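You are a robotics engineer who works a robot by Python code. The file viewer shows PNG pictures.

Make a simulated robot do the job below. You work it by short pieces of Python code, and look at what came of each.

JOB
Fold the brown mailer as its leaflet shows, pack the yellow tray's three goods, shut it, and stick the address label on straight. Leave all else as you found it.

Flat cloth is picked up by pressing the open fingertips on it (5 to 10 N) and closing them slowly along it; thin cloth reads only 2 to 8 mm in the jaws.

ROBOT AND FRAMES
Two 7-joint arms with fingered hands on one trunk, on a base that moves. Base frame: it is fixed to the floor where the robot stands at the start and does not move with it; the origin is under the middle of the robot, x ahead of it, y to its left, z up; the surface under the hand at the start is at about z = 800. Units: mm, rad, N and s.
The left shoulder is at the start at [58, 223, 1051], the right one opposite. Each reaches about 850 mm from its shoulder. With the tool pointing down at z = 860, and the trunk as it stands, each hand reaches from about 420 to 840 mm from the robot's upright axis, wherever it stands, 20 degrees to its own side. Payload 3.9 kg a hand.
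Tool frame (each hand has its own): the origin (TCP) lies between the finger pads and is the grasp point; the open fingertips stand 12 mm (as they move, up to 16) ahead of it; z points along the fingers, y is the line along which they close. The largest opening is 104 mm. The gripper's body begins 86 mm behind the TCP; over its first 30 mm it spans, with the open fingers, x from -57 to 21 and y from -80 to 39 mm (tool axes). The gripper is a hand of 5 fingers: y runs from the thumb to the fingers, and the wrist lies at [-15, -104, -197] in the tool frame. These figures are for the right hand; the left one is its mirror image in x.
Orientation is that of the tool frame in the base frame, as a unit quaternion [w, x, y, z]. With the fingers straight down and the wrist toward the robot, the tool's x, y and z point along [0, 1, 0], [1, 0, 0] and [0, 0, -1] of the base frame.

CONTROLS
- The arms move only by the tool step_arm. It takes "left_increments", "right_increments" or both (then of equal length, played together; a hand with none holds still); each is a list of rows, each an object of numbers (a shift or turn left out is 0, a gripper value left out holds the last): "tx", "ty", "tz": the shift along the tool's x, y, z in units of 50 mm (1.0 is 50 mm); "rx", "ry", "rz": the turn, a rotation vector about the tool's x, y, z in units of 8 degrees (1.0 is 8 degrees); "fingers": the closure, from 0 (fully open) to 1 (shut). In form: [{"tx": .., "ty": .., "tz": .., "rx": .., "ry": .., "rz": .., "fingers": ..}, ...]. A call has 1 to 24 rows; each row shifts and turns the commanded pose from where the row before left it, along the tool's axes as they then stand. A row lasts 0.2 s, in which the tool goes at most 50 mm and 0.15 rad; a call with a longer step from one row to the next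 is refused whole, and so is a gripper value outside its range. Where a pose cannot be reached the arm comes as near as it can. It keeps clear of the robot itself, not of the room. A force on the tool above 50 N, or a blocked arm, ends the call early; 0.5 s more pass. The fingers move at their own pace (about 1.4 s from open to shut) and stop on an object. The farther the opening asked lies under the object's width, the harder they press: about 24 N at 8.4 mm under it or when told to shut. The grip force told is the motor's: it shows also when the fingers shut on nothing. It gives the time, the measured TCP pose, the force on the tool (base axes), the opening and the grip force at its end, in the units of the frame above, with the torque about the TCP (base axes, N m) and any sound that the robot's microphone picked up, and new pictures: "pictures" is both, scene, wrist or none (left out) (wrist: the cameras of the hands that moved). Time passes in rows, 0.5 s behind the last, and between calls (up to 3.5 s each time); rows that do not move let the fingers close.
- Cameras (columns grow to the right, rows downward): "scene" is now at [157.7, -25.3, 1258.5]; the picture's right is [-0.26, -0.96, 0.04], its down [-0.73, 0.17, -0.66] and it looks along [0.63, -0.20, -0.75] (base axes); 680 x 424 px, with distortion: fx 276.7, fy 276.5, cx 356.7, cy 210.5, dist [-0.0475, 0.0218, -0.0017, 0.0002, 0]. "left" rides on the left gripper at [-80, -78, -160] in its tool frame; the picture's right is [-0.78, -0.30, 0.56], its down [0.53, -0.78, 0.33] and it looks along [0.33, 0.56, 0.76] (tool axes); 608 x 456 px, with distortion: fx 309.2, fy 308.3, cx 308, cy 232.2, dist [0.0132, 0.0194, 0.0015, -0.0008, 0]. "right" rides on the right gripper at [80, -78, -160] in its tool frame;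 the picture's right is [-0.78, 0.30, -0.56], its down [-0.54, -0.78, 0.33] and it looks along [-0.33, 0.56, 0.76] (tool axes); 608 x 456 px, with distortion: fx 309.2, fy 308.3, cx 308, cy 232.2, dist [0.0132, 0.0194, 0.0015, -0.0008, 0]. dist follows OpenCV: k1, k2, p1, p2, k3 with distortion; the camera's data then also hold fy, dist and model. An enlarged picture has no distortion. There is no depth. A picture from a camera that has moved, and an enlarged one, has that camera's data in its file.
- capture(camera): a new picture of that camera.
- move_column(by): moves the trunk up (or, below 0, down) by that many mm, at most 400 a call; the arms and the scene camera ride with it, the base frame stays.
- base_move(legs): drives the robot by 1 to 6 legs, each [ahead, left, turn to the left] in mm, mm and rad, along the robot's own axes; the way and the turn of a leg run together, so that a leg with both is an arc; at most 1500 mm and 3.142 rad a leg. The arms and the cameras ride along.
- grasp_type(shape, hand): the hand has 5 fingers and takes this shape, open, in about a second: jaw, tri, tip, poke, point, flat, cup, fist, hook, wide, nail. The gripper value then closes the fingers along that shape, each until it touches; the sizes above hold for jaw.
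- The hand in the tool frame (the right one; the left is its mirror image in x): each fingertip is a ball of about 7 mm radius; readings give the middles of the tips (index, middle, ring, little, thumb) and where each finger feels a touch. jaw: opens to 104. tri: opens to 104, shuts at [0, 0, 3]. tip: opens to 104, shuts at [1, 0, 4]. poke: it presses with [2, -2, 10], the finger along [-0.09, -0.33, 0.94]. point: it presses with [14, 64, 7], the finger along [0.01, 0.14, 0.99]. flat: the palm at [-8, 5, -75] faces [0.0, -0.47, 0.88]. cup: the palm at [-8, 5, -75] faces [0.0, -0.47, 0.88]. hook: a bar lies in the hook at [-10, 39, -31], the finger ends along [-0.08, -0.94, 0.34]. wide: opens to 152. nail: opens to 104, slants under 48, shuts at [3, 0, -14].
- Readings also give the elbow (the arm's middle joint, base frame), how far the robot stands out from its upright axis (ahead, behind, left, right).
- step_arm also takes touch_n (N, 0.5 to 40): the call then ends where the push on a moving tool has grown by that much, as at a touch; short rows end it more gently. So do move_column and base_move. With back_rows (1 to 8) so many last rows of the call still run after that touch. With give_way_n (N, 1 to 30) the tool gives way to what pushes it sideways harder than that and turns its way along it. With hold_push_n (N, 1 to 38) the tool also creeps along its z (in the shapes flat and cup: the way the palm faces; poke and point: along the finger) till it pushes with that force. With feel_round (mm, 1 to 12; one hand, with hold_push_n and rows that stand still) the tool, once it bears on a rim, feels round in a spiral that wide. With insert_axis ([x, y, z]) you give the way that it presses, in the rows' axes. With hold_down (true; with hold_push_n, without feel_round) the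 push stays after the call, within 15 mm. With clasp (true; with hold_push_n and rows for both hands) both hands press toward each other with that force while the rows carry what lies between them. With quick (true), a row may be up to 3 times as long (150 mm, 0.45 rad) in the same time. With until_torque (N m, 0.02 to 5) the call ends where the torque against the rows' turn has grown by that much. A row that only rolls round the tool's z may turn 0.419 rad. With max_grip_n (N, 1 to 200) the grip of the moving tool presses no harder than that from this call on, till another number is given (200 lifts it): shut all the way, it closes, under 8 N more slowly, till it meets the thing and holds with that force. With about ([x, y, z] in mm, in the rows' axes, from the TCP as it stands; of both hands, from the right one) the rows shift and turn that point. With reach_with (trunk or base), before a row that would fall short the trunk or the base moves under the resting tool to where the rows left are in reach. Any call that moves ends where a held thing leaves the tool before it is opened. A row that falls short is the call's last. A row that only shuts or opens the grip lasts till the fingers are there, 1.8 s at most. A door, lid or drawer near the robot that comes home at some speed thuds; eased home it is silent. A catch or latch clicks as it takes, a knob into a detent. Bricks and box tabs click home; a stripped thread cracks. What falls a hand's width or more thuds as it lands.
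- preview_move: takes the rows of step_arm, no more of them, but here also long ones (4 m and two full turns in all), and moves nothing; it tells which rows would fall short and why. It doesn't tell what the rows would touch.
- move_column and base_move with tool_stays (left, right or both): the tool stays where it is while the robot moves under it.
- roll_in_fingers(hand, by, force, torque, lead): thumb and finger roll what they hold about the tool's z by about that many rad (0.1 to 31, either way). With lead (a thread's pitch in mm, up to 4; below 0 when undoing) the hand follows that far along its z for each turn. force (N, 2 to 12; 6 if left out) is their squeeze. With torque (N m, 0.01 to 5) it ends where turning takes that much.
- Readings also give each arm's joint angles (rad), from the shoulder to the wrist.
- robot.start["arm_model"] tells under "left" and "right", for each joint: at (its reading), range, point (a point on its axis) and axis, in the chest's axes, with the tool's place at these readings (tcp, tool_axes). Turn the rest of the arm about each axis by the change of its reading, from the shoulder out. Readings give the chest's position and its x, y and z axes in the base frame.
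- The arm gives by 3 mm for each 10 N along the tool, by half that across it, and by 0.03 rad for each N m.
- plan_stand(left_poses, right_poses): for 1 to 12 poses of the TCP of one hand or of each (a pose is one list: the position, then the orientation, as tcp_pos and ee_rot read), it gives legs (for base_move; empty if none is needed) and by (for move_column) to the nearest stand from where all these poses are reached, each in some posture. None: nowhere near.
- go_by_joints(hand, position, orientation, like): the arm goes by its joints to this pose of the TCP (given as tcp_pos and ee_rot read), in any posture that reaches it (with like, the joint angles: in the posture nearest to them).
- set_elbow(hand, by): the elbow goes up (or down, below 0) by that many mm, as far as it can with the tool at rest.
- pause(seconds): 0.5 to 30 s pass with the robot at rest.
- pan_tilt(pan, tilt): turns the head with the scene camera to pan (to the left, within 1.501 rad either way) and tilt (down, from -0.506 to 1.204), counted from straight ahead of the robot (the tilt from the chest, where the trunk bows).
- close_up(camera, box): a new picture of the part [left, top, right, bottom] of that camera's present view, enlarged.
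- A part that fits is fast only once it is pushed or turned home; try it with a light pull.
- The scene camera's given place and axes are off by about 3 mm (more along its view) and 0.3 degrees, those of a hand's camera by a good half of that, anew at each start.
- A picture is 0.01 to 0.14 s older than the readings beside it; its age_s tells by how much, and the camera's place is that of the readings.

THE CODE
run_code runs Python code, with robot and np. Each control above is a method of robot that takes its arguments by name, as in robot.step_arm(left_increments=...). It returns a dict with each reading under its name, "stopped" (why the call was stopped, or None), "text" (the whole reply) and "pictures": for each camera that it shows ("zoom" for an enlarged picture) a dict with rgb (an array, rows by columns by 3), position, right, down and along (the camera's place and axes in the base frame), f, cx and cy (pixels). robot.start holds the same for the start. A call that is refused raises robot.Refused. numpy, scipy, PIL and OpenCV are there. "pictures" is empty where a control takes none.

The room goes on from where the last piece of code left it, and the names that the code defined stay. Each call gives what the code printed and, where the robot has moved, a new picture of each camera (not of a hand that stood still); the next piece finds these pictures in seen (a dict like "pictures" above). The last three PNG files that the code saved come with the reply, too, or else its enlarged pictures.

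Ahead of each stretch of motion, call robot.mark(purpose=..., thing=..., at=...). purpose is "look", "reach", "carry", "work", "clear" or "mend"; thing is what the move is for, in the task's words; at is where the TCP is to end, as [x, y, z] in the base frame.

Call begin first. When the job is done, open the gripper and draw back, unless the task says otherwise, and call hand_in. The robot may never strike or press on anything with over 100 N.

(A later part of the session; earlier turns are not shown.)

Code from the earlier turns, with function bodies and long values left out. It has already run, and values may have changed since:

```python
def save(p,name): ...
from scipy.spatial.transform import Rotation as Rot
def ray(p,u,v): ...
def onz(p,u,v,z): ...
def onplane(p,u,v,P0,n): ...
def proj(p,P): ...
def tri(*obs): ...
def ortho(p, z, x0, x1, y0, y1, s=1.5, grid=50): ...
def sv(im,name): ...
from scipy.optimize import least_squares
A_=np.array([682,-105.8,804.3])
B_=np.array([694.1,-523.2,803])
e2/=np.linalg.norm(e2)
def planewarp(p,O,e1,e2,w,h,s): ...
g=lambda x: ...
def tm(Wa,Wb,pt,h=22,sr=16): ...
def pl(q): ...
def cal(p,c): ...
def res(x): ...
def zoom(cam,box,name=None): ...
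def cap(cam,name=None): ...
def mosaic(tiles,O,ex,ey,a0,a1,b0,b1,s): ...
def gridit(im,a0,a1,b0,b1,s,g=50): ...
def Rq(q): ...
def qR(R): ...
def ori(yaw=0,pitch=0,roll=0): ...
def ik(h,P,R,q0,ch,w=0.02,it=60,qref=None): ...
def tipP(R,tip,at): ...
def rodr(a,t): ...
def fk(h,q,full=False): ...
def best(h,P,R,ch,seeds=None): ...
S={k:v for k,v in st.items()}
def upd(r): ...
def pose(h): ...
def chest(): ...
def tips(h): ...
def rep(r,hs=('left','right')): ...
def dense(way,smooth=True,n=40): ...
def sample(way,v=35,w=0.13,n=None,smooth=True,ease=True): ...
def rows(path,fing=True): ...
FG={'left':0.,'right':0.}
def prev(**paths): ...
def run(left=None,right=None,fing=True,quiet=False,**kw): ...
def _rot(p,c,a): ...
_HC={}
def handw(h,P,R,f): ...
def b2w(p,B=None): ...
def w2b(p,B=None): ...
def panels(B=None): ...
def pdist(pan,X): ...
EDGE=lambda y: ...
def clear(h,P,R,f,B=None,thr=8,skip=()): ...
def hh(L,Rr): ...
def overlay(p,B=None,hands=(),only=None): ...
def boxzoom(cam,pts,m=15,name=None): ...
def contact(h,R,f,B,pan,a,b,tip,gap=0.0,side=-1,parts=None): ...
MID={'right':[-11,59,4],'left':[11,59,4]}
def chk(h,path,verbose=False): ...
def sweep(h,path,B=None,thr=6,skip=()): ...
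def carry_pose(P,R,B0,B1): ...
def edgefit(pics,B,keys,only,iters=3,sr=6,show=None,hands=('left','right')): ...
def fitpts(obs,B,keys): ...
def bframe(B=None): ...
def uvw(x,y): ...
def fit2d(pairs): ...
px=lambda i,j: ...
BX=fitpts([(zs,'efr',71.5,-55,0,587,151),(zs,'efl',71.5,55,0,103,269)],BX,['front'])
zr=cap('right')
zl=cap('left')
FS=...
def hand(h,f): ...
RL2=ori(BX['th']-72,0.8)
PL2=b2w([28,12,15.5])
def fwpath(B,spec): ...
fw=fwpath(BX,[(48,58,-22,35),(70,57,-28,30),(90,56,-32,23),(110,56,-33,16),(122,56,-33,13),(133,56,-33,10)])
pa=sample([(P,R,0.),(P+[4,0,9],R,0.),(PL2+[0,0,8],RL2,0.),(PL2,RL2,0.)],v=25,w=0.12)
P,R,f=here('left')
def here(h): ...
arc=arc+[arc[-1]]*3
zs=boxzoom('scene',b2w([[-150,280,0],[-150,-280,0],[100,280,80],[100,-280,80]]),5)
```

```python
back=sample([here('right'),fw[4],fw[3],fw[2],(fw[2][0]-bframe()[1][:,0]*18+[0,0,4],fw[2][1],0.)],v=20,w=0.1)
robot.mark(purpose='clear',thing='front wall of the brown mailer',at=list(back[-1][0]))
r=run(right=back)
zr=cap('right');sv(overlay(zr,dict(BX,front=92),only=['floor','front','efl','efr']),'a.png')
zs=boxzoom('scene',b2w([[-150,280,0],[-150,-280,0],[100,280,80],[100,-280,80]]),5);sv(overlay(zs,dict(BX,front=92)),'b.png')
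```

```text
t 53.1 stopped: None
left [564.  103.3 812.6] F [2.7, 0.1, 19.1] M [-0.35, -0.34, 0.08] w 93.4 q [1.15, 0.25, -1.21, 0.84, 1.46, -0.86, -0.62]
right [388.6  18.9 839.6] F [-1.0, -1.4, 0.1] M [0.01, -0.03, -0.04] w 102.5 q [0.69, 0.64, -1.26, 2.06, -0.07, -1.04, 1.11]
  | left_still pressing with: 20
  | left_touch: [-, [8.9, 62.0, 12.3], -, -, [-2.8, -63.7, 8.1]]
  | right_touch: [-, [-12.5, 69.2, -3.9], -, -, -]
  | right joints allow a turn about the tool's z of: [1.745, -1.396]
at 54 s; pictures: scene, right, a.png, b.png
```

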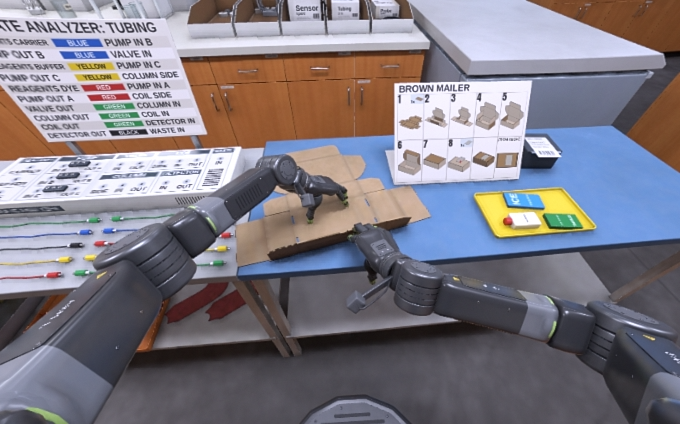

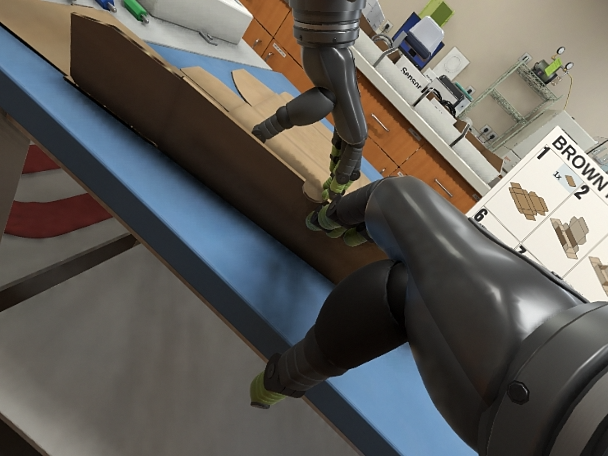

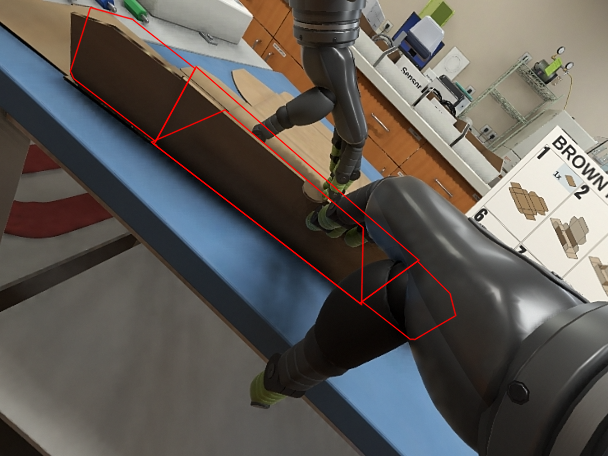

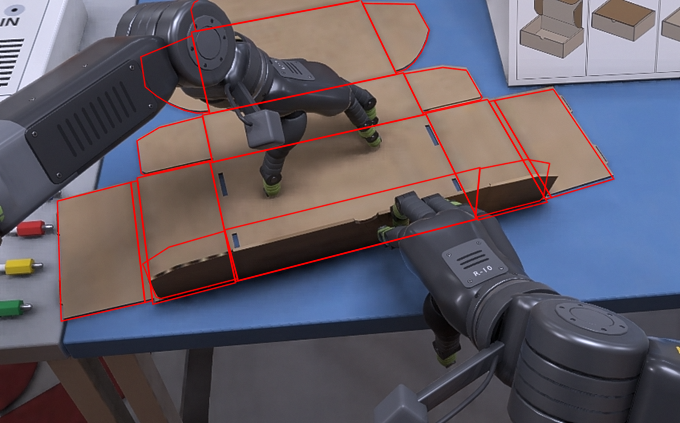

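```python
b=fitpts([(zr,'efl',71.5,55,-1,71,12),(zs,'efr',71.5,-55,0,558,177)],BX,['front'])
r=upd(robot.pause(seconds=2));rep(r)
z=zoom('right',[270,150,390,260],'a.png')
z=zoom('left',[400,0,608,250],'b.png')
```

```text
{'front': np.float64(75.3)} res mm [-2.1 -3.5 -1.7 -0.8]
t 57.8 stopped: None
left [564.6 104.  813.9] F [0.6, 0.9, 20.5] M [-0.2, -0.28, -0.1] w 92.9 q [1.15, 0.25, -1.21, 0.84, 1.47, -0.86, -0.63]
right [388.4  19.5 841. ] F [-0.1, -0.6, 1.0] M [0.02, 0.0, 0.01] w 102.9 q [0.69, 0.64, -1.26, 2.06, -0.07, -1.03, 1.11]
  | left_mean force: [1.11, 0.84, 19.62]
  | left_still pressing with: 20
  | left_touch: [-, [8.9, 61.3, 11.9], -, -, [-2.8, -63.8, 8.2]]
  | right_mean force: [-0.26, 0.09, -0.1]
at 58 s; pictures: scene, a.png, b.png
```

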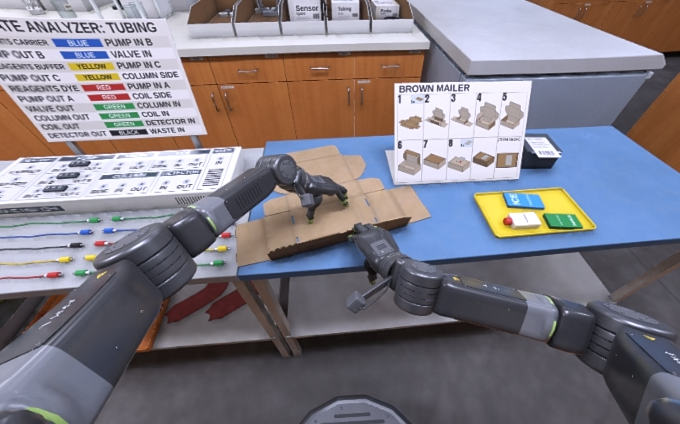

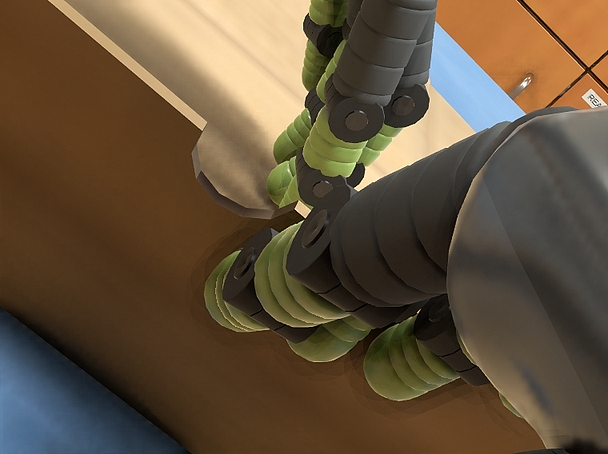

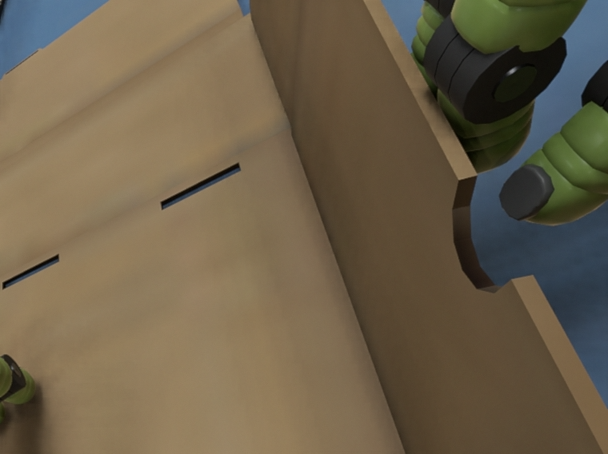

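```python
BX['front']=75;BX['c']=BX['c']+[0.8,-0.8]
Lh=here('left')
def fwpath(B,spec):
    out=[]
    for a,rr,v,pt in spec:
        R=ori(B['th']+12,pt);P,who,d=contact('right',R,0,dict(B,front=a),'front',rr,-v,MID['right'])
        out.append((P,R,0.));print(a,who,w2b(P+R@MID['right'],B),clear('right',P,R,0,dict(B,front=a),thr=15),hh(Lh,out[-1]),clear('left',*Lh,dict(B,front=a),thr=15,skip=['floor','back']))
    return out
fw2=fwpath(BX,[(90,56,-33,21),(110,56,-35,15),(130,55,-37,9),(145,54,-38,5),(158,53,-38,2)])
arc=sample([here('right')]+fw2,v=15,w=0.08);arc=arc+[arc[-1]]*3;chk('right',arc)
t=prev(right=arc)['text']
if t.startswith('every row'):
    robot.mark(purpose='work',thing='front wall of the brown mailer',at=list(arc[-1][0]))
    r=run(right=arc)
    zr=cap('right');sv(overlay(zr,dict(BX,front=158),only=['floor','front','efl','efr']),'a.png')
```

```text
90 ring [-89.3 -33.   57. ] {'front': (0.0, 'ring')} (87, 'cam', 'index') {'table': (-3.2, 'thumb')}
110 ring [-68.6 -35.   57.7] {'front': (0.0, 'ring')} (76, 'cam', 'index') {'table': (-3.2, 'thumb')}
130 ring [-49.  -37.   49.8] {'front': (0.0, 'ring')} (61, 'palm', 'middle') {'table': (-3.2, 'thumb')}
145 middle [-37.8 -38.   39.9] {'front': (0.0, 'middle')} (49, 'palm', 'middle') {'table': (-3.2, 'thumb')}
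158 middle [-30.8 -38.   29.4] {'front': (0.0, 'middle')} (42, 'index', 'middle') {'front': (11.6, 'thumb'), 'table': (-3.2, 'thumb')}
right margin (np.float64(0.46), 0, [0.69, 0.64, -1.25, 2.06, -0.07, -1.03, 1.11]) bad [] end [1.03, 0.48, -1.3, 1.64, 0.64, -1.05, 0.73]
every row is in reach
right fingertips at the last pose, as now bent (base frame): [[506.0, 55.0, 829.0], [517.0, 42.0, 829.0], [525.0, 26.0, 832.0], [530.0, 12.0, 852.0], [407.0, -3.0, 827.0]]
t 62.8 stopped: None
left [564.1 105.9 813.3] F [6.7, 2.7, 17.2] M [0.06, -0.09, -0.02] w 92.2 q [1.15, 0.24, -1.21, 0.82, 1.46, -0.87, -0.63]
right [455.5  24.7 840.6] F [-17.9, -5.8, 16.0] M [0.12, -0.91, -0.28] w 101.6 q [1.04, 0.5, -1.33, 1.68, 0.61, -1.04, 0.78]
  | left_mean force: [4.95, 2.28, 18.44]
  | left_still pressing with: 20
  | left_touch: [-, [9.1, 63.7, 11.1], -, -, [-4.0, -62.2, 7.5]]
  | right_mean force: [-15.84, -4.31, 16.67]
  | right_touch: [-, [-15.9, 57.3, 12.1], [-31.3, 60.6, 6.9], -, -]
  | right joints allow a turn about the tool's z of: [2.618, -2.094]
at 63 s; pictures: scene, right, a.png
```

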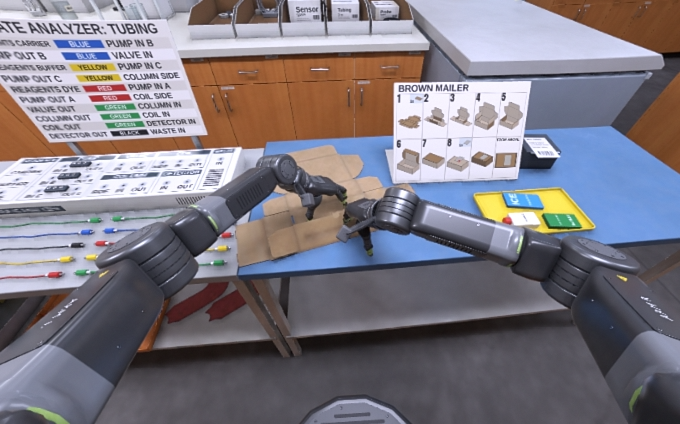

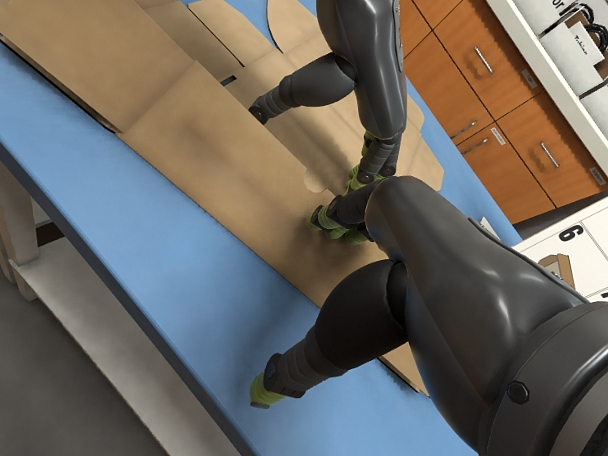

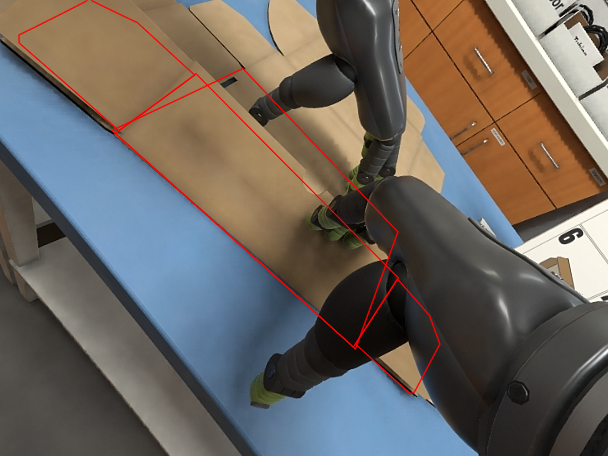

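```python
b=fitpts([(zr,'front',72.5,-10.5,-1,307,167),(zr,'front',72.5,-115.5,-1,193,61)],BX,['front'])
U=bframe()[1][:,0]
back=sample([here('right'),fw2[2],fw2[1],fw2[0],(fw2[0][0]-U*32+[0,0,6],fw2[0][1],0.)],v=22,w=0.1)
robot.mark(purpose='clear',thing='front wall of the brown mailer',at=list(back[-1][0]))
r=run(right=back)
zr=cap('right');sv(overlay(zr,dict(BX,front=78),only=['floor','front','efl','efr']),'a.png')
zs=boxzoom('scene',b2w([[-150,280,0],[-150,-280,0],[370,280,0],[370,-280,0]]),5);sv(overlay(zs,dict(BX,front=78)),'b.png')
```

```text
{'front': np.float64(143.2)} res mm [-2.3  2.6  0.6 -1.9]
t 65.0 stopped: None
left [566.3 106.  812.5] F [4.9, 1.6, 20.5] M [-0.16, -0.26, 0.01] w 92.2 q [1.15, 0.25, -1.21, 0.83, 1.46, -0.86, -0.62]
right [375.7   5.6 843.6] F [0.2, -0.6, -0.3] M [-0.02, -0.02, 0.02] w 98.1 q [0.76, 0.71, -1.3, 2.1, 0.08, -1.0, 1.06]
  | left_still pressing with: 20
  | left_touch: [-, [8.3, 62.3, 10.6], -, -, [-4.2, -64.0, 8.5]]
  | right joints allow a turn about the tool's z of: [1.571, -1.047]
at 66 s; pictures: scene, right, a.png, b.png
```

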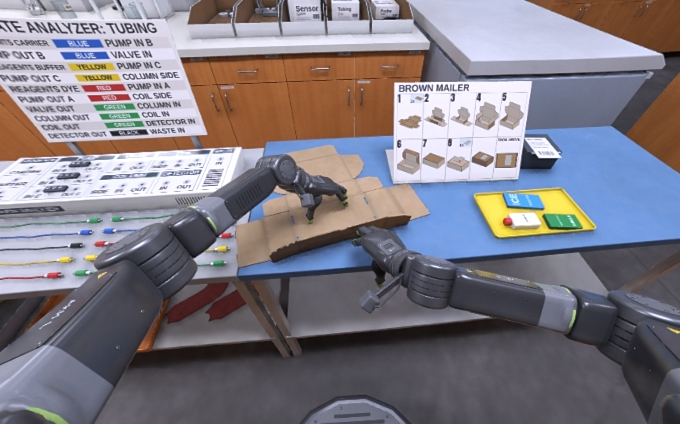

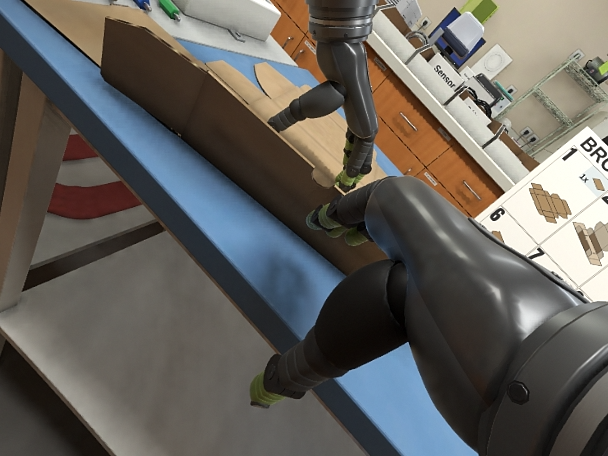

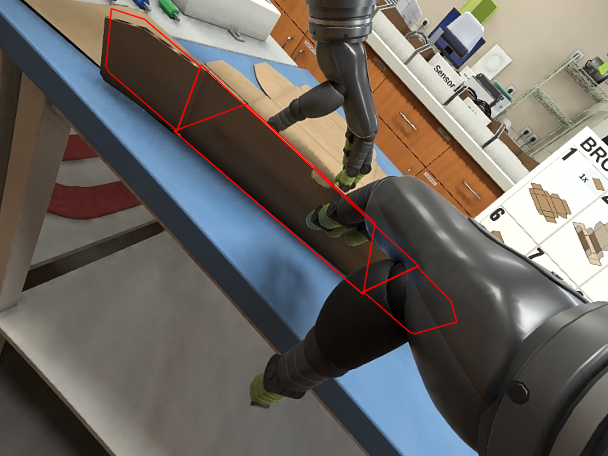

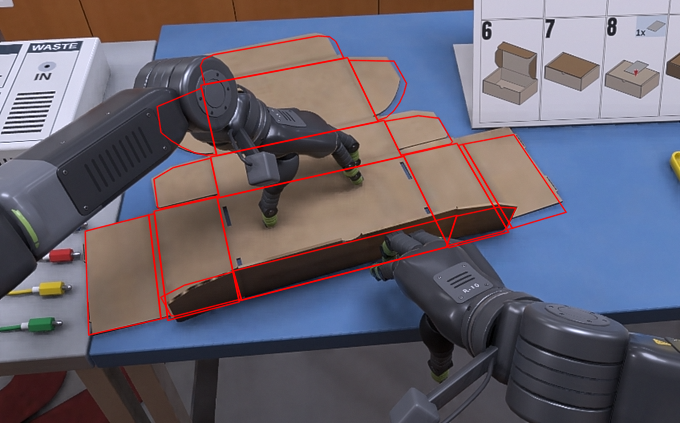

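```python
tl=[zoom('scene',[x0,y0,x0+113,y0+70]) for x0 in (190,270,350,440) for y0 in (135,185,225)]
im=mosaic(tl,[0,0,802.5],[1,0,0],[0,1,0],360,940,-220,430,1.6);sv(gridit(im,360,940,-220,430,1.6),'a.png')
zl=cap('left');z=boxzoom('left',[[683,-105,802],[683,-170,802],[640,-140,802]],25,'b.png')
zr=zoom('right',[60,0,260,150],'c.png')
```

```text
at 71 s; pictures: a.png, b.png, c.png
```

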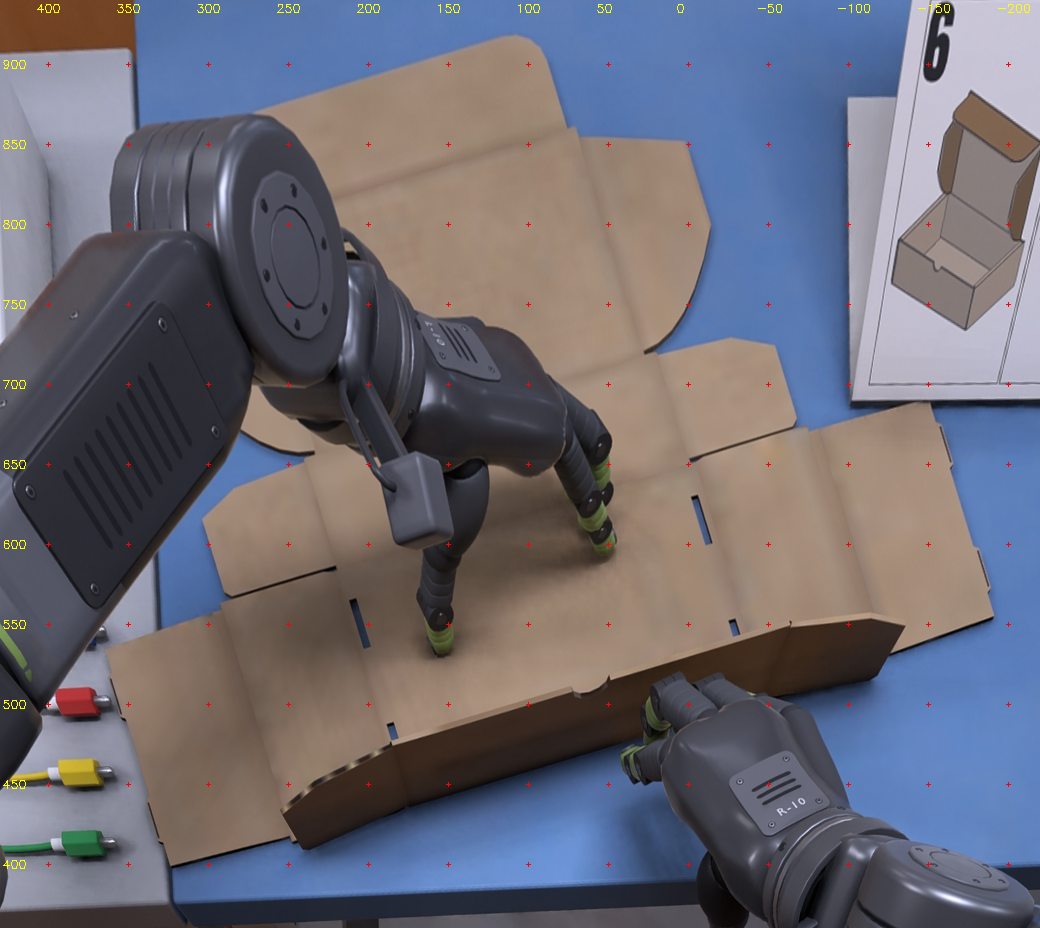

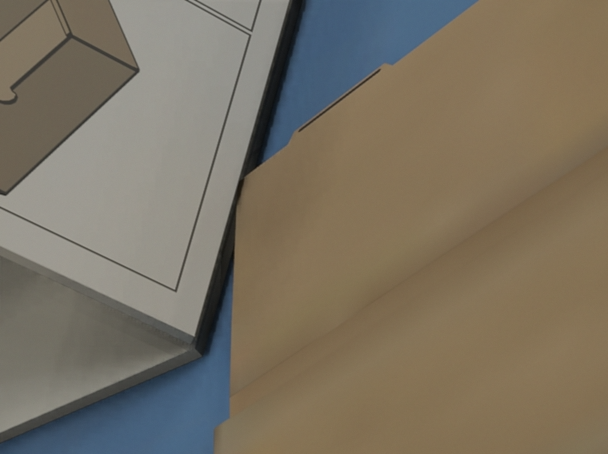

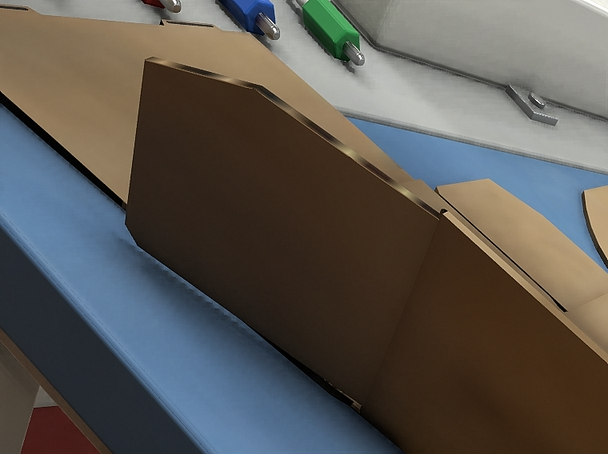

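```python
BX['c'],BX['th']=fit2d([((71,-269),px(930,403)),((-71,-269),px(994,618)),((299.5,-107.5),px(578,128)),((71,269),px(107,647)),((-71,269),px(170,865)),((40.5,-111.8),px(702,520)),((40.5,111.8),px(360,623))])
BX.update(efl=-8,efr=-8)
BX=fitpts([(zs,'front',72.5,10.5,0,365,233)],BX,['front']) if False else dict(BX,front=77)
A_=A_+[7,-1.5,0];e1=(B_-A_)/np.linalg.norm(B_-A_)
def wallpt(B,r,v): o,a,b,n,_=panels(B)['front'];return o+a*r-b*v
Rp=ori(BX['th'],8);Pp=wallpt(BX,45,0)+[0,0,3]
Pab=Pp+[0,0,52]
P,R,f=here('left')
wl=[(P,R,0.),(P+[-3,0,40],R,0.),(Pab+[35,5,8],ori(BX['th']-25,5),0.1),(Pab,Rp,0.3)]
Rw=ori(70,14);Pw=tipP(Rw,[0,106,-19],[465,-255,895])
P,R,f=here('right')
wr=[(P,R,0.),(P+[-25,-60,25],ori(32,20),0.),(Pw+[-20,80,10],ori(58,15),0.),(Pw,Rw,0.)]
n=14;a=sample(wl,n=n);b=sample(wr,n=n)
chk('left',a);chk('right',b);sweep('left',a[2:],thr=12);sweep('right',b,thr=15);print(min(hh(x,y) for x,y in zip(a,b)),Pw,Pp)
t=prev(left=a,right=b)['text']
```

```text
c [543.9  86.2] th 16.59515682332209 res 1.605674125226642
left margin (np.float64(0.31), 14, [1.21, 0.22, -1.43, 1.65, 0.41, -1.7, 1.59]) bad [] end [1.21, 0.22, -1.43, 1.65, 0.41, -1.7, 1.59]
right margin (np.float64(0.27), 3, [0.76, 1.0, -1.27, 2.24, 0.19, -0.79, 0.99]) bad [] end [0.91, 1.05, -0.98, 1.01, 2.23, -1.26, -1.58]
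left near {}
right near {}
(100, 'cam', 'index') [ 431.4 -347.3  850.9] [460.9  61.5 848.3]
every row is in reach
left fingertips at the last pose, as now bent (base frame): [[516.0, 72.0, 898.0], [511.0, 89.0, 897.0], [507.0, 104.0, 902.0], [498.0, 118.0, 920.0], [404.0, 44.0, 886.0]]
right fingertips at the last pose, as now bent (base frame): [[446.0, -293.0, 860.0], [463.0, -295.0, 861.0], [478.0, -301.0, 865.0], [491.0, -313.0, 883.0], [414.0, -400.0, 834.0]]
at 73 s; pictures: scene
```

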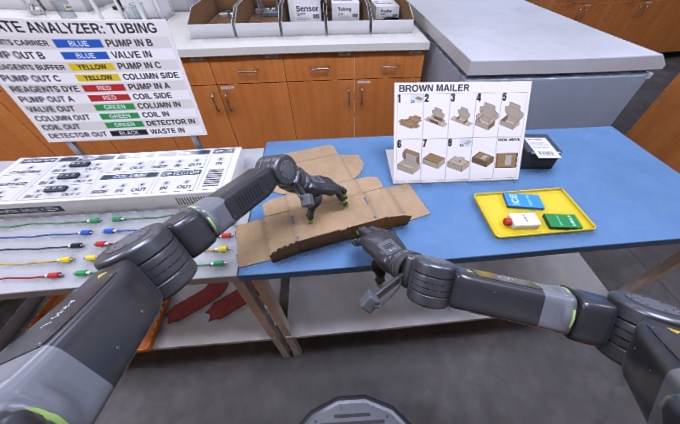

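```python
Rw=ori(66,14);Pw=tipP(Rw,[0,106,-19],[470,-225,915])
P,R,f=here('right')
wr=[(P,R,0.),(P+[-15,-60,25],ori(33,20),0.),(Pw+[-18,80,3],ori(56,15),0.),(Pw,Rw,0.)]
n=13;a=sample(wl,n=n);b=sample(wr,n=n);sweep('right',b,thr=15)
t=prev(left=a,right=b)['text']
if t.startswith('every row'):
    robot.mark(purpose='reach',thing='front wall of the brown mailer',at=list(Pp))
    r=run(left=a,right=b)
    r=upd(robot.grasp_type(shape='flat',hand='right'));rep(r);print(S['right_fingertips'])
    Pr,Rr=pose('right')
    HR=boxzoom('scene',Pr+np.array([[0,120,-10],[60,0,-60],[-60,0,-60],[0,-100,-190]])@Rr.T,15,'a.png')
    HRr=cap('right','b.png')
```

```text
right near {}
every row is in reach
left fingertips at the last pose, as now bent (base frame): [[516.0, 72.0, 898.0], [511.0, 89.0, 897.0], [507.0, 104.0, 902.0], [498.0, 118.0, 920.0], [404.0, 44.0, 886.0]]
right fingertips at the last pose, as now bent (base frame): [[448.0, -262.0, 881.0], [465.0, -265.0, 882.0], [480.0, -271.0, 886.0], [491.0, -285.0, 903.0], [408.0, -366.0, 855.0]]
t 79.4 stopped: None
left [457.5  60.3 894.8] F [0.4, -0.1, 0.1] M [0.0, -0.02, -0.03] w 75.6 q [1.13, 0.21, -1.35, 1.65, 0.34, -1.74, 1.51]
right [ 431.6 -313.8  868.7] F [0.0, 0.5, -0.4] M [0.01, -0.01, -0.02] w 98.1 q [1.16, 1.17, -1.42, 1.26, 2.44, -0.99, -1.5]
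  | left joints allow a turn about the tool's z of: [3.316, -1.92]
  | right joints allow a turn about the tool's z of: [0.698, -1.92]
t 80.3 stopped: None
left [457.6  60.4 894.7] F [0.0, 0.0, -0.6] M [0.0, 0.02, 0.02] w 75.6 q [1.13, 0.21, -1.35, 1.65, 0.34, -1.74, 1.51]
right [ 431.6 -313.8  868.6] F [-0.4, 0.4, 0.0] M [0.03, 0.01, 0.01] w 95.9 q [1.16, 1.17, -1.42, 1.26, 2.44, -0.99, -1.5]
[[11.1, 93.2, -21.2], [-10.6, 103.7, -16.4], [-31.8, 93.0, -19.6], [-53.0, 70.9, -30.9], [45.7, 51.4, -45.0]]
at 80 s; pictures: scene, right, left, a.png, b.png
```

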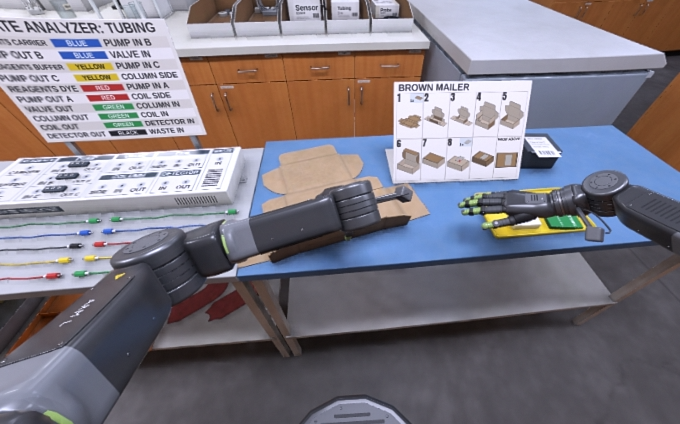

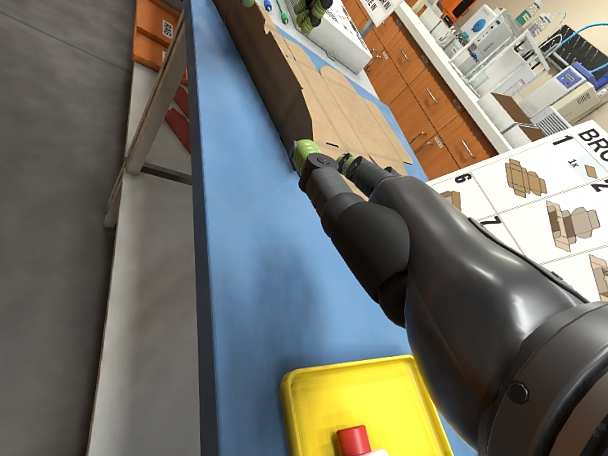

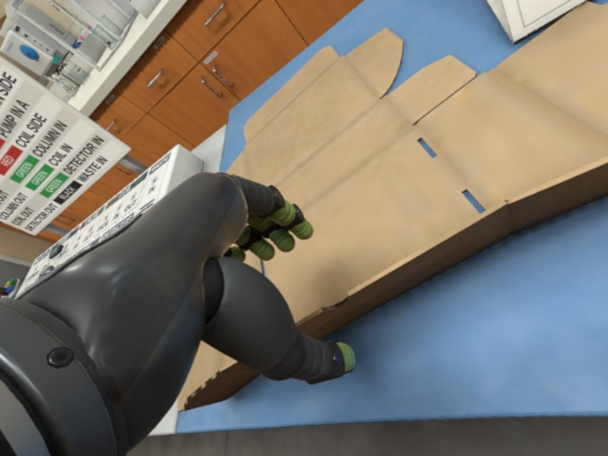

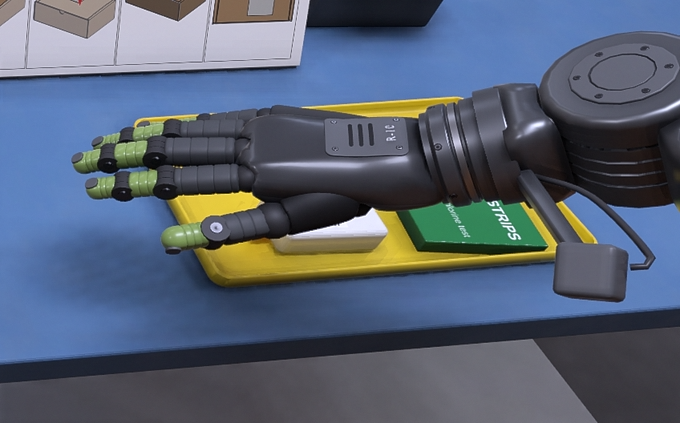

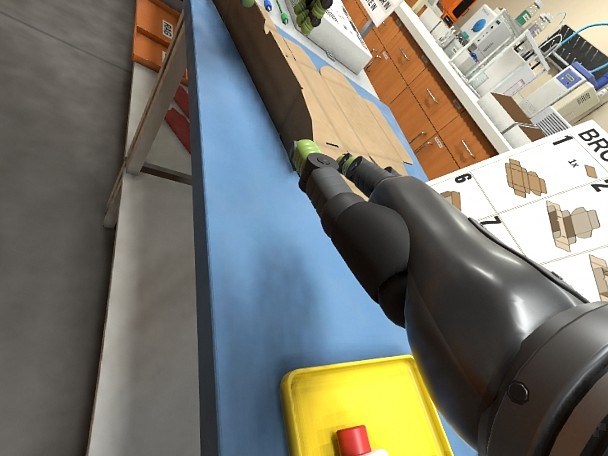

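```python
hand_jaw=hand
def hand(h,f):
    if f>=0: return hand_jaw(h,f)
    sp=[];nm=[]
    def chain(pts,rs,name):
        for i in range(len(pts)-1):
            n=max(2,int(np.linalg.norm(np.subtract(pts[i+1],pts[i]))/6))
            for t in np.linspace(0,1,n+1): sp.append([*(np.array(pts[i])*(1-t)+np.array(pts[i+1])*t),rs[i]*(1-t)+rs[i+1]*t]);nm.append(name)
    for k,a,b in[('index',(8,30,-76),(11.1,93.2,-21.2)),('middle',(-12,34,-78),(-10.6,103.7,-16.4)),('ring',(-30,30,-80),(-31.8,93,-19.6)),('little',(-47,20,-84),(-53,70.9,-30.9))]:
        a=np.array(a,float);b=np.array(b);chain([a,(a+b)/2+[0,2,-3],b],[10,9.5,7.3],k)
    chain([(5,-25,-92),(20,-3,-79),(30,12,-69),(39,32,-56),(45.7,51.4,-45)],[15,18,12,10,7.3],'thumb')
    for x in(8,-8,-24,-42): chain([(x,26,-82),(x*.7-5,-15,-103),(x*.4-9,-48,-120)],[12,16,22],'palm')
    chain([(-15,-58,-133),(-15,-75,-158),(-15,-104,-197)],[29,42,52],'wrist');chain([(80,-78,-160),(80,-88,-170)],[22,22],'cam');chain([(70,-85,-170),(10,-85,-170)],[12,12],'cam')
    sp=np.array(sp)
    if h=='left': sp[:,0]*=-1
    return sp,np.array(nm)
_HC.clear()
c0=cap('scene');FG['right']=-1;sv(overlay(HR,hands=['right']),'a.png');FG['right']=0.
BT=dict(BX,c=np.array([458.,72]),th=2.43)
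FM=np.array([-10.6,103.7,-16.4]);FI=np.array([11.1,93.2,-21.2])
def oriF(yaw,dip,pron):
    # finger axis along tool (0,.75,.66); pron>0 lowers the thumb side
    return ori(yaw,41-dip)@Rot.from_rotvec(np.array([0,.75,.66])/np.linalg.norm([.75,.66])*np.radians(-pron)).as_matrix()
print((oriF(90,20,30)@[1,0,0]).round(2))
def optpose(B,x0,sh,rt,vt,w0=0.05,reach=600):
    pn=panels(B);o,ea,eb,n,_=pn['back']
    def mk(x):
        R=oriF(B['th']+x[0],x[1],x[2]);return o+ea*x[3]+eb*x[4]-n*x[5]-R@FI,R
    def res(x):
        P,R=mk(x);X,r,nm=handw('right',P,R,-1);out=[]
        dmain=np.minimum(pdist(pn['back'],X),pdist(pn['lid'],X))-r
        out.append(dmain.min()*3)
        for k,m in(('ebr',3),('dr',3),('orr',8),('ir',8),('efr',8)):
            out.append(max(0,m-(pdist(pn[k],X)-r).min())*(1 if B['back']>30 else .2))
        out.append(max(0,3-(X[:,2]-r-801).min())*3)
        out.append(max(0,25-(pdist((A_,e1,e2,np.cross(e1,e2),np.array([(0,0),(420,0),(420,300),(0,300.)])),X)-r).min()))
        out.append(max(0,np.linalg.norm(P+R@[-15,-104,-197]-sh)-reach)*.5)
        out+=[(x[3]-rt)*.3,(x[4]-vt)*.5,max(0,x[5]-9)*.5]+list((x[:3]-x0[:3])*w0)
        return out
    so=least_squares(res,x0,diff_step=None,x_scale=[5,5,5,3,3,1]);return so.x,mk(so.x),so.cost
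sh=np.array([-41+95,-168,1187.])
x=np.array([85,20,0,80,-95,9.]);sol={}
for a,rt in[(12,80),(30,75),(50,68),(70,62),(90,60),(110,60),(132,58)]:
    B=dict(BT,back=a,lid=0);x[3]=rt;x,(P,R),c=optpose(B,x.copy(),sh,rt,-92 if a<40 else -85);sol[a]=(P,R,x.copy())
    print(a,x,round(c,1),'wrist',P+R@[-15,-104,-197],clear('right',P,R,-1,B,thr=5))
```

```text
[-0.9 -0.2 -0.5]
12 [ 70.1  16.    3.7  83.1 -96.4   9.9] 105.8 wrist [ 570.7 -266.2  886.7] {'back': (-4.0, 'index'), 'lid': (-4.0, 'index'), 'ebr': (-6.7, 'thumb'), 'dr': (-10.1, 'ring'), 'table': (1.8, 'index')}
30 [ 69.5  10.6  -4.3  82.8 -98.   12.7] 13.5 wrist [ 560.9 -274.1  881.8] {'back': (-0.6, 'index'), 'lid': (-0.6, 'index'), 'ebr': (-2.4, 'index'), 'dr': (-7.2, 'index')}
50 [ 70.    9.   -4.4  67.2 -98.5  13.5] 139.8 wrist [ 538.2 -277.2  887.1] {'back': (-2.5, 'index'), 'lid': (2.0, 'index'), 'ebr': (-10.1, 'index'), 'dr': (2.1, 'index')}
70 [ 87.5  21.8 -30.2  58.4 -84.6  14.5] 15.2 wrist [ 594.9 -257.   940. ] {'back': (0.4, 'index'), 'lid': (2.3, 'index'), 'ebr': (0.4, 'index'), 'dr': (-0.2, 'index')}
90 [ 93.9  21.7 -30.5  60.  -85.    8.3] 0.1 wrist [ 597.1 -254.5  949.7] {'back': (0.0, 'index'), 'lid': (2.3, 'index'), 'ebr': (3.0, 'index'), 'dr': (3.0, 'index')}
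110 [ 91.1  19.5 -29.2  60.  -85.    8.3] 0.0 wrist [ 564.6 -260.6  939.9] {'back': (-0.0, 'index'), 'lid': (4.8, 'index'), 'dr': (3.0, 'thumb')}
132 [101.   25.7 -38.   58.  -85.    8.3] 0.3 wrist [ 583.2 -243.1  953.1] {'back': (0.0, 'index'), 'dr': (3.0, 'thumb')}
at 80 s; pictures: a.png
```

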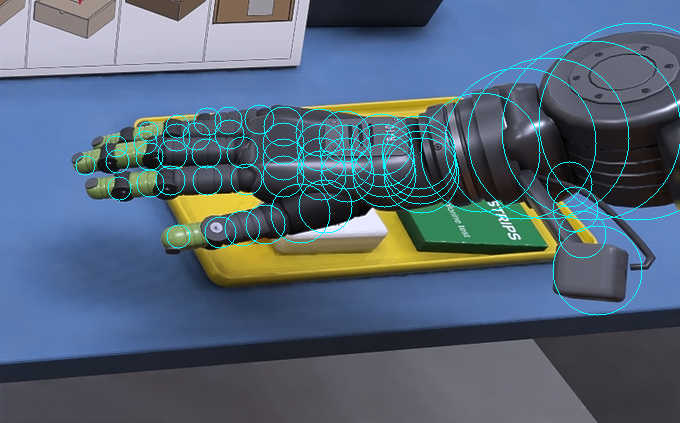

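```python
def sdist(pan,X,side=-1,depth=45):
    o,a,b,n,poly=pan;d=X-o;q=np.stack([d@a,d@b],1);z=(d@n)*side
    A=poly;E=np.roll(poly,-1,0)-A;rel=q[:,None]-A[None]
    t=np.clip((rel*E).sum(2)/(E*E).sum(1),0,1);de=np.linalg.norm(rel-t[...,None]*E,axis=2).min(1)
    cr=E[None,:,0]*rel[...,1]-E[None,:,1]*rel[...,0];ins=(cr>=0).all(1)|(cr<=0).all(1)
    return np.where(z>=0,np.hypot(np.where(ins,0,de),z),np.where(ins,-np.minimum(de,-z),de))-1
LEAF=lambda:(A_,e1,e2,np.cross(e1,e2),np.array([(0,0),(420,0),(420,300),(0,300.)]))
def optpose(B,x0,sh,rt,vt,w0=0.05,reach=605):
    pn=panels(B);o,ea,eb,n,_=pn['back']
    def mk(x):
        R=oriF(B['th']+x[0],x[1],x[2]);return o+ea*x[3]+eb*x[4]-n*x[5]-R@FI,R
    def res(x):
        P,R=mk(x);X,r,nm=handw('right',P,R,-1);out=[]
        out.append((np.minimum(sdist(pn['back'],X),sdist(pn['lid'],X))-r).min()*3)
        for k,m in(('ebr',2),('dr',2)): out.append(max(0,m-(sdist(pn[k],X)-r).min())*(.7 if B['back']>30 else .1))
        for k in('orr','ir','efr'): out.append(max(0,8-(pdist(pn[k],X)-r).min()))
        out.append(max(0,3-(X[:,2]-r-801).min())*3)
        out.append(max(0,25-(pdist(LEAF(),X)-r).min()))
        out.append(max(0,np.linalg.norm(P+R@[-15,-104,-197]-sh)-reach)*.5)
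        out+=[(x[3]-rt)*.3,(x[4]-vt)*.5]+list((x[:3]-x0[:3])*w0)
        return out
    so=least_squares(res,x0,x_scale=[5,5,5,3,3,1]);return so.x,mk(so.x),so.cost
sh=np.array([-41+100,-168,1187.])
for name,x in[('pron',np.array([90,10,20,80,-95,9.])),('sup',np.array([85,15,-10,80,-95,9.]))]:
    sol={};print(name)
    for a,rt in[(30,78),(50,70),(70,64),(90,60),(110,60),(132,58)]:
        B=dict(BT,back=a,lid=0);x[3]=rt
        if name=='pron' and a<100: x[2]+=12
        x,(P,R),c=optpose(B,x.copy(),sh,rt,-92 if a<40 else -88);sol[a]=(P,R,x.copy())
        print(a,x,round(c,1),'wrist',P+R@[-15,-104,-197],clear('right',P,R,-1,B,thr=2))
    globals()['sol_'+name]=sol
for fw_,lf,up in[(70,0,0),(100,0,0),(100,40,0),(130,0,0),(100,0,-50)]:
    ch=(chest()[0]+[fw_,lf,up],chest()[1]);o=[]
    for P,R in[([370,68,965],ori(2,8)),([340,68,965],ori(2,15)),([375,68,815],ori(2,3))]:
        q,ep,er,mg,el=ik('left',P,R,S['left_joint angles'],ch);o.append((round(ep),round(mg,2),q[[3,5]].round(2).tolist()))
    print(fw_,lf,up,o)
```

```text
pron
30 [ 72.7  10.7  19.7  78.1 -91.9  20.1] 1.9 wrist [ 573.2 -268.1  884.1] {'back': (0.0, 'index'), 'ebr': (-11.0, 'thumb'), 'dr': (-7.4, 'middle')}
50 [ 79.9   7.3  35.   71.5 -87.3  18.9] 21.2 wrist [ 584.2 -269.4  895.6] {'back': (0.6, 'index'), 'ebr': (-4.7, 'thumb'), 'dr': (-3.1, 'middle')}
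70 [ 84.8  10.8  50.6  65.3 -87.3  16.6] 5.7 wrist [ 579.1 -265.9  929.1] {'back': (0.5, 'index'), 'ebr': (-1.7, 'thumb'), 'dr': (-0.1, 'middle')}
90 [ 95.5  15.2  65.5  60.  -87.7   8.9] 1.2 wrist [ 590.4 -256.3  955.9] {'back': (0.1, 'index'), 'lid': (1.8, 'index'), 'ebr': (0.1, 'index'), 'dr': (1.7, 'index')}
110 [102.2  18.2  69.6  60.  -88.    8.3] 0.1 wrist [ 594.  -246.   968.4] {'back': (0.0, 'index'), 'ebr': (2.0, 'thumb')}
132 [106.9  22.9  72.4  58.  -88.    8.3] 0.1 wrist [ 588.5 -231.5  977.8] {'back': (0.0, 'index'), 'ebr': (2.0, 'thumb')}
sup
30 [ 73.7  13.1  -9.9  80.6 -96.9  12.2] 16.4 wrist [ 577.9 -274.7  889.9] {'back': (-1.2, 'index'), 'lid': (-1.2, 'index'), 'ebr': (-1.0, 'index'), 'dr': (-8.1, 'index')}
50 [ 85.   22.9 -43.   74.  -92.9  13.4] 38.3 wrist [ 605.3 -265.   938.8] {'back': (1.6, 'index'), 'lid': (-0.5, 'index'), 'dr': (-8.6, 'index')}
70 [ 89.3  21.3 -32.9  63.7 -91.9  11.8] 7.6 wrist [ 601.4 -264.7  942.8] {'back': (0.2, 'index'), 'lid': (1.2, 'index'), 'ebr': (0.6, 'index'), 'dr': (-1.6, 'index')}
90 [100.1  26.7 -10.1  60.7 -89.2   8.3] 1.4 wrist [ 623.  -238.9  979.6] {'back': (-0.0, 'index')}
110 [104.6  24.6  -4.4  59.9 -88.2   8.3] 0.1 wrist [ 620.5 -234.9  971.9] {'back': (-0.0, 'index'), 'ebr': (1.9, 'thumb')}
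132 [106.   23.6  -3.5  58.  -88.    8.3] 0.0 wrist [ 606.5 -234.9  957.5] {'back': (0.0, 'index'), 'dr': (2.0, 'thumb')}
70 0 0 [(0, np.float64(0.2), [2.31, -1.63]), (0, np.float64(0.09), [2.42, -1.75]), (0, np.float64(0.31), [2.08, -1.7])]
100 0 0 [(0, np.float64(0.13), [2.39, -1.66]), (0, np.float64(0.04), [2.48, -1.79]), (0, np.float64(0.23), [2.15, -1.77])]
100 40 0 [(0, np.float64(0.24), [2.28, -1.64]), (0, np.float64(0.15), [2.36, -1.77]), (0, np.float64(0.22), [2.06, -1.78])]
130 0 0 [(0, np.float64(0.06), [2.45, -1.68]), (4, np.float64(0.0), [2.51, -1.83]), (0, np.float64(0.15), [2.22, -1.86])]
100 0 -50 [(0, np.float64(0.12), [2.4, -1.57]), (0, np.float64(0.01), [2.5, -1.68]), (0, np.float64(0.27), [2.24, -1.73])]
at 80 s; pictures: none, as the robot has not moved
```

```python
robot.mark(purpose='reach',thing='front wall of the brown mailer',at=list(Pp))
r=upd(robot.base_move(legs=[[110,25,0]],tool_stays='left'));rep(r);print(S['robot x, y, heading'],S['chest position'])
zl=cap('left');sv(overlay(zl,BX,only=['floor','front','efl','efr','ir']),'a.png')
print(w2b(tips('left')),w2b(Pp))
```

```text
t 83.6 stopped: None
left [460.1  61.7 894.8] F [-0.5, 0.0, 0.4] M [0.0, 0.02, -0.02] w 75.8 q [1.12, 0.16, -1.48, 1.94, 0.36, -2.01, 1.76]
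right [ 544.5 -288.4  869.2] F [-0.5, -0.6, -0.8] M [-0.05, 0.0, -0.02] w 95.9 q [1.16, 1.17, -1.42, 1.26, 2.44, -0.99, -1.5]
[51.9, 80.5, 0.002] [31.6, 78.2, 1188.3]
[[ -42.4   -5.3   96.1]
 [ -43.9   11.2   96.1]
 [ -43.1   26.5   99.7]
 [ -44.7   42.6  114.3]
 [-130.5    0.6   85.6]] [-86.6  -0.   47.8]
at 84 s; pictures: scene, right, a.png
```

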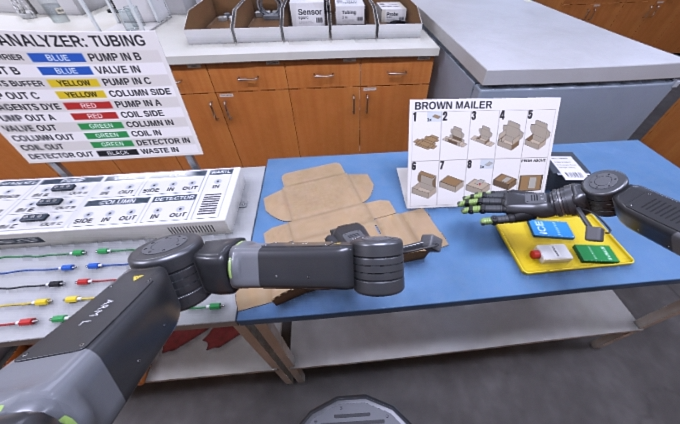

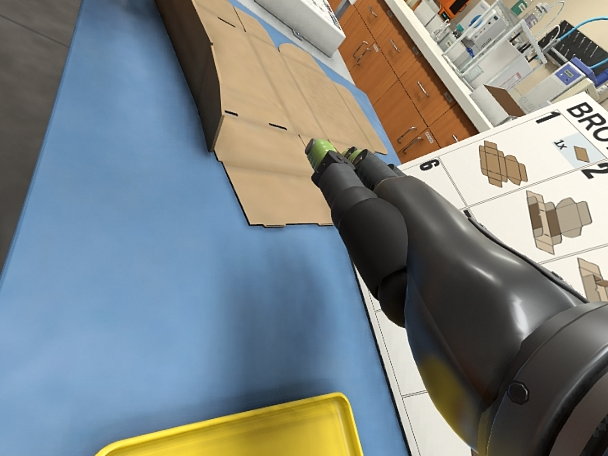

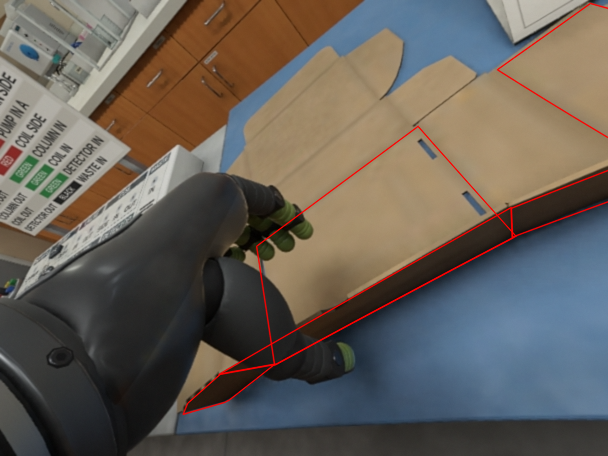

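```python
P,R,f=here('left')
Rp=ori(BX['th']-2,9)
down=sample([(P,R,f),(Pp+[0,0,12],Rp,0.45),(Pp,Rp,0.62)],n=5)
Bm=dict(BX,c=np.array([512.,72]),th=14);Bm2=dict(BX,c=np.array([480.,68]),th=8.5)
BT=dict(BX,c=np.array([456.,70]),th=2.43)
drag=[(Pp,Rp,1.)]+[(*carry_pose(Pp,Rp,BX,B),1.) for B in(Bm,Bm2,BT)]
dr=sample(drag,v=14,w=0.04);chk('left',down+dr);print(len(dr))
for B in(Bm,Bm2,BT):
    X=np.concatenate([o+p[:,:1]*a+p[:,1:]*b for o,a,b,n,p in panels(B).values()]);print('max y',X[:,1].max().round(),'min y beyond 680',X[X[:,0]>680][:,1].min().round())
t=prev(left=down+dr[1:])['text']
if t.startswith('every row'):
    r=run(left=down)
    r=upd(robot.step_arm(left_increments=[{'fingers':1.0}],max_grip_n=16));FG['left']=1.;rep(r);print(S['left_fingertips'],S['left_finger_force'])
```

```text
left margin (np.float64(0.04), 0, [1.21, 0.16, -1.57, 1.93, 0.46, -1.96, 1.86]) bad [] end [1.37, 0.14, -2.02, 2.2, 0.44, -1.81, 2.17]
10
max y 350.0 min y beyond 680 -78.0
max y 345.0 min y beyond 680 -69.0
max y 342.0 min y beyond 680 -89.0
every row is in reach
left fingertips at the last pose, as now bent (base frame): [[414.0, 60.0, 851.0], [413.0, 77.0, 851.0], [413.0, 93.0, 855.0], [411.0, 109.0, 869.0], [326.0, 66.0, 838.0]]
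t 85.0 stopped: None
left [460.5  60.2 847. ] F [1.1, 0.1, -0.5] M [-0.01, -0.03, -0.01] w 38.7 q [1.05, 0.19, -1.58, 1.91, 0.24, -1.89, 1.78]
right [ 544.3 -288.4  869.4] F [1.1, 0.1, -0.7] M [0.0, 0.02, 0.01] w 95.9 q [1.16, 1.17, -1.42, 1.26, 2.44, -0.99, -1.5]
  | left joints allow a turn about the tool's z of: [1.745, -0.175]
t 87.4 stopped: None
left [460.4  60.  846.9] F [0.7, -0.1, -0.2] M [0.07, -0.02, -0.05] w 0.0 q [1.05, 0.19, -1.58, 1.91, 0.24, -1.89, 1.78]
right [ 544.3 -288.4  869.4] F [0.7, 1.1, -0.8] M [-0.02, 0.0, 0.01] w 95.9 q [1.16, 1.17, -1.42, 1.26, 2.44, -0.99, -1.5]
  | left_mean force: [0.06, -0.14, 0.04]
  | left_touch: [[-7.8, -1.0, 3.9], [11.5, -2.1, 4.1], [27.2, -3.2, 2.1], -, [-0.2, -4.4, 1.6]]
  | right_mean force: [-0.07, 0.21, -0.08]
  | left joints allow a turn about the tool's z of: [1.745, -0.175]
[[-8.6, 3.0, 4.4], [10.6, 3.6, 3.6], [28.2, 2.3, 0.9], [43.1, 1.9, -11.4], [-1.3, -10.0, 2.7]] 16.1
at 87 s; pictures: scene, left
```

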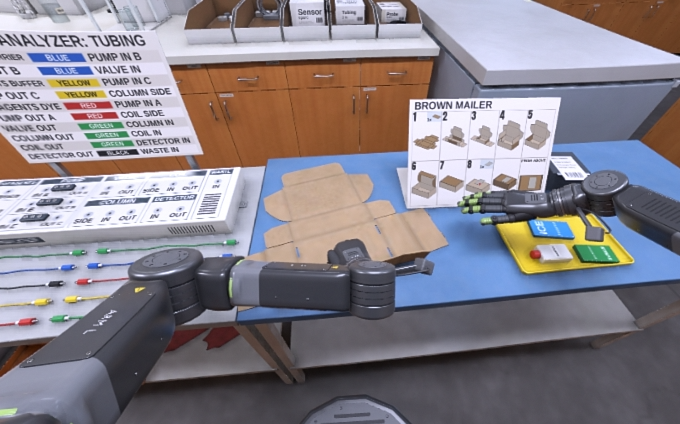

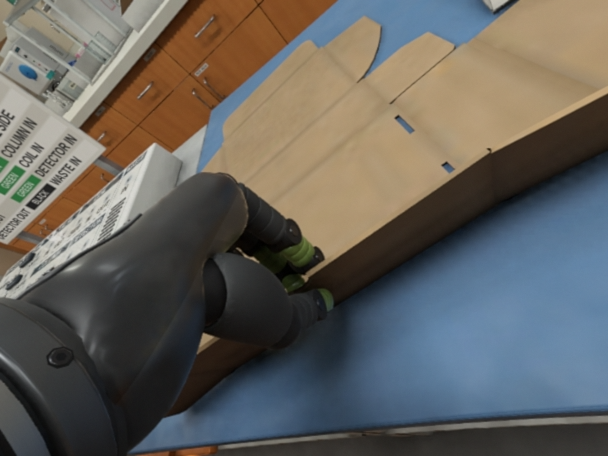

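```python
zs=boxzoom('scene',b2w([[-100,290,0],[-100,-290,0],[370,280,0],[370,-280,0]]),5);sv(overlay(zs,BX),'a.png')
zl=cap('left');sv(overlay(zl,BX),'b.png')
```

```text
at 87 s; pictures: a.png, b.png
```

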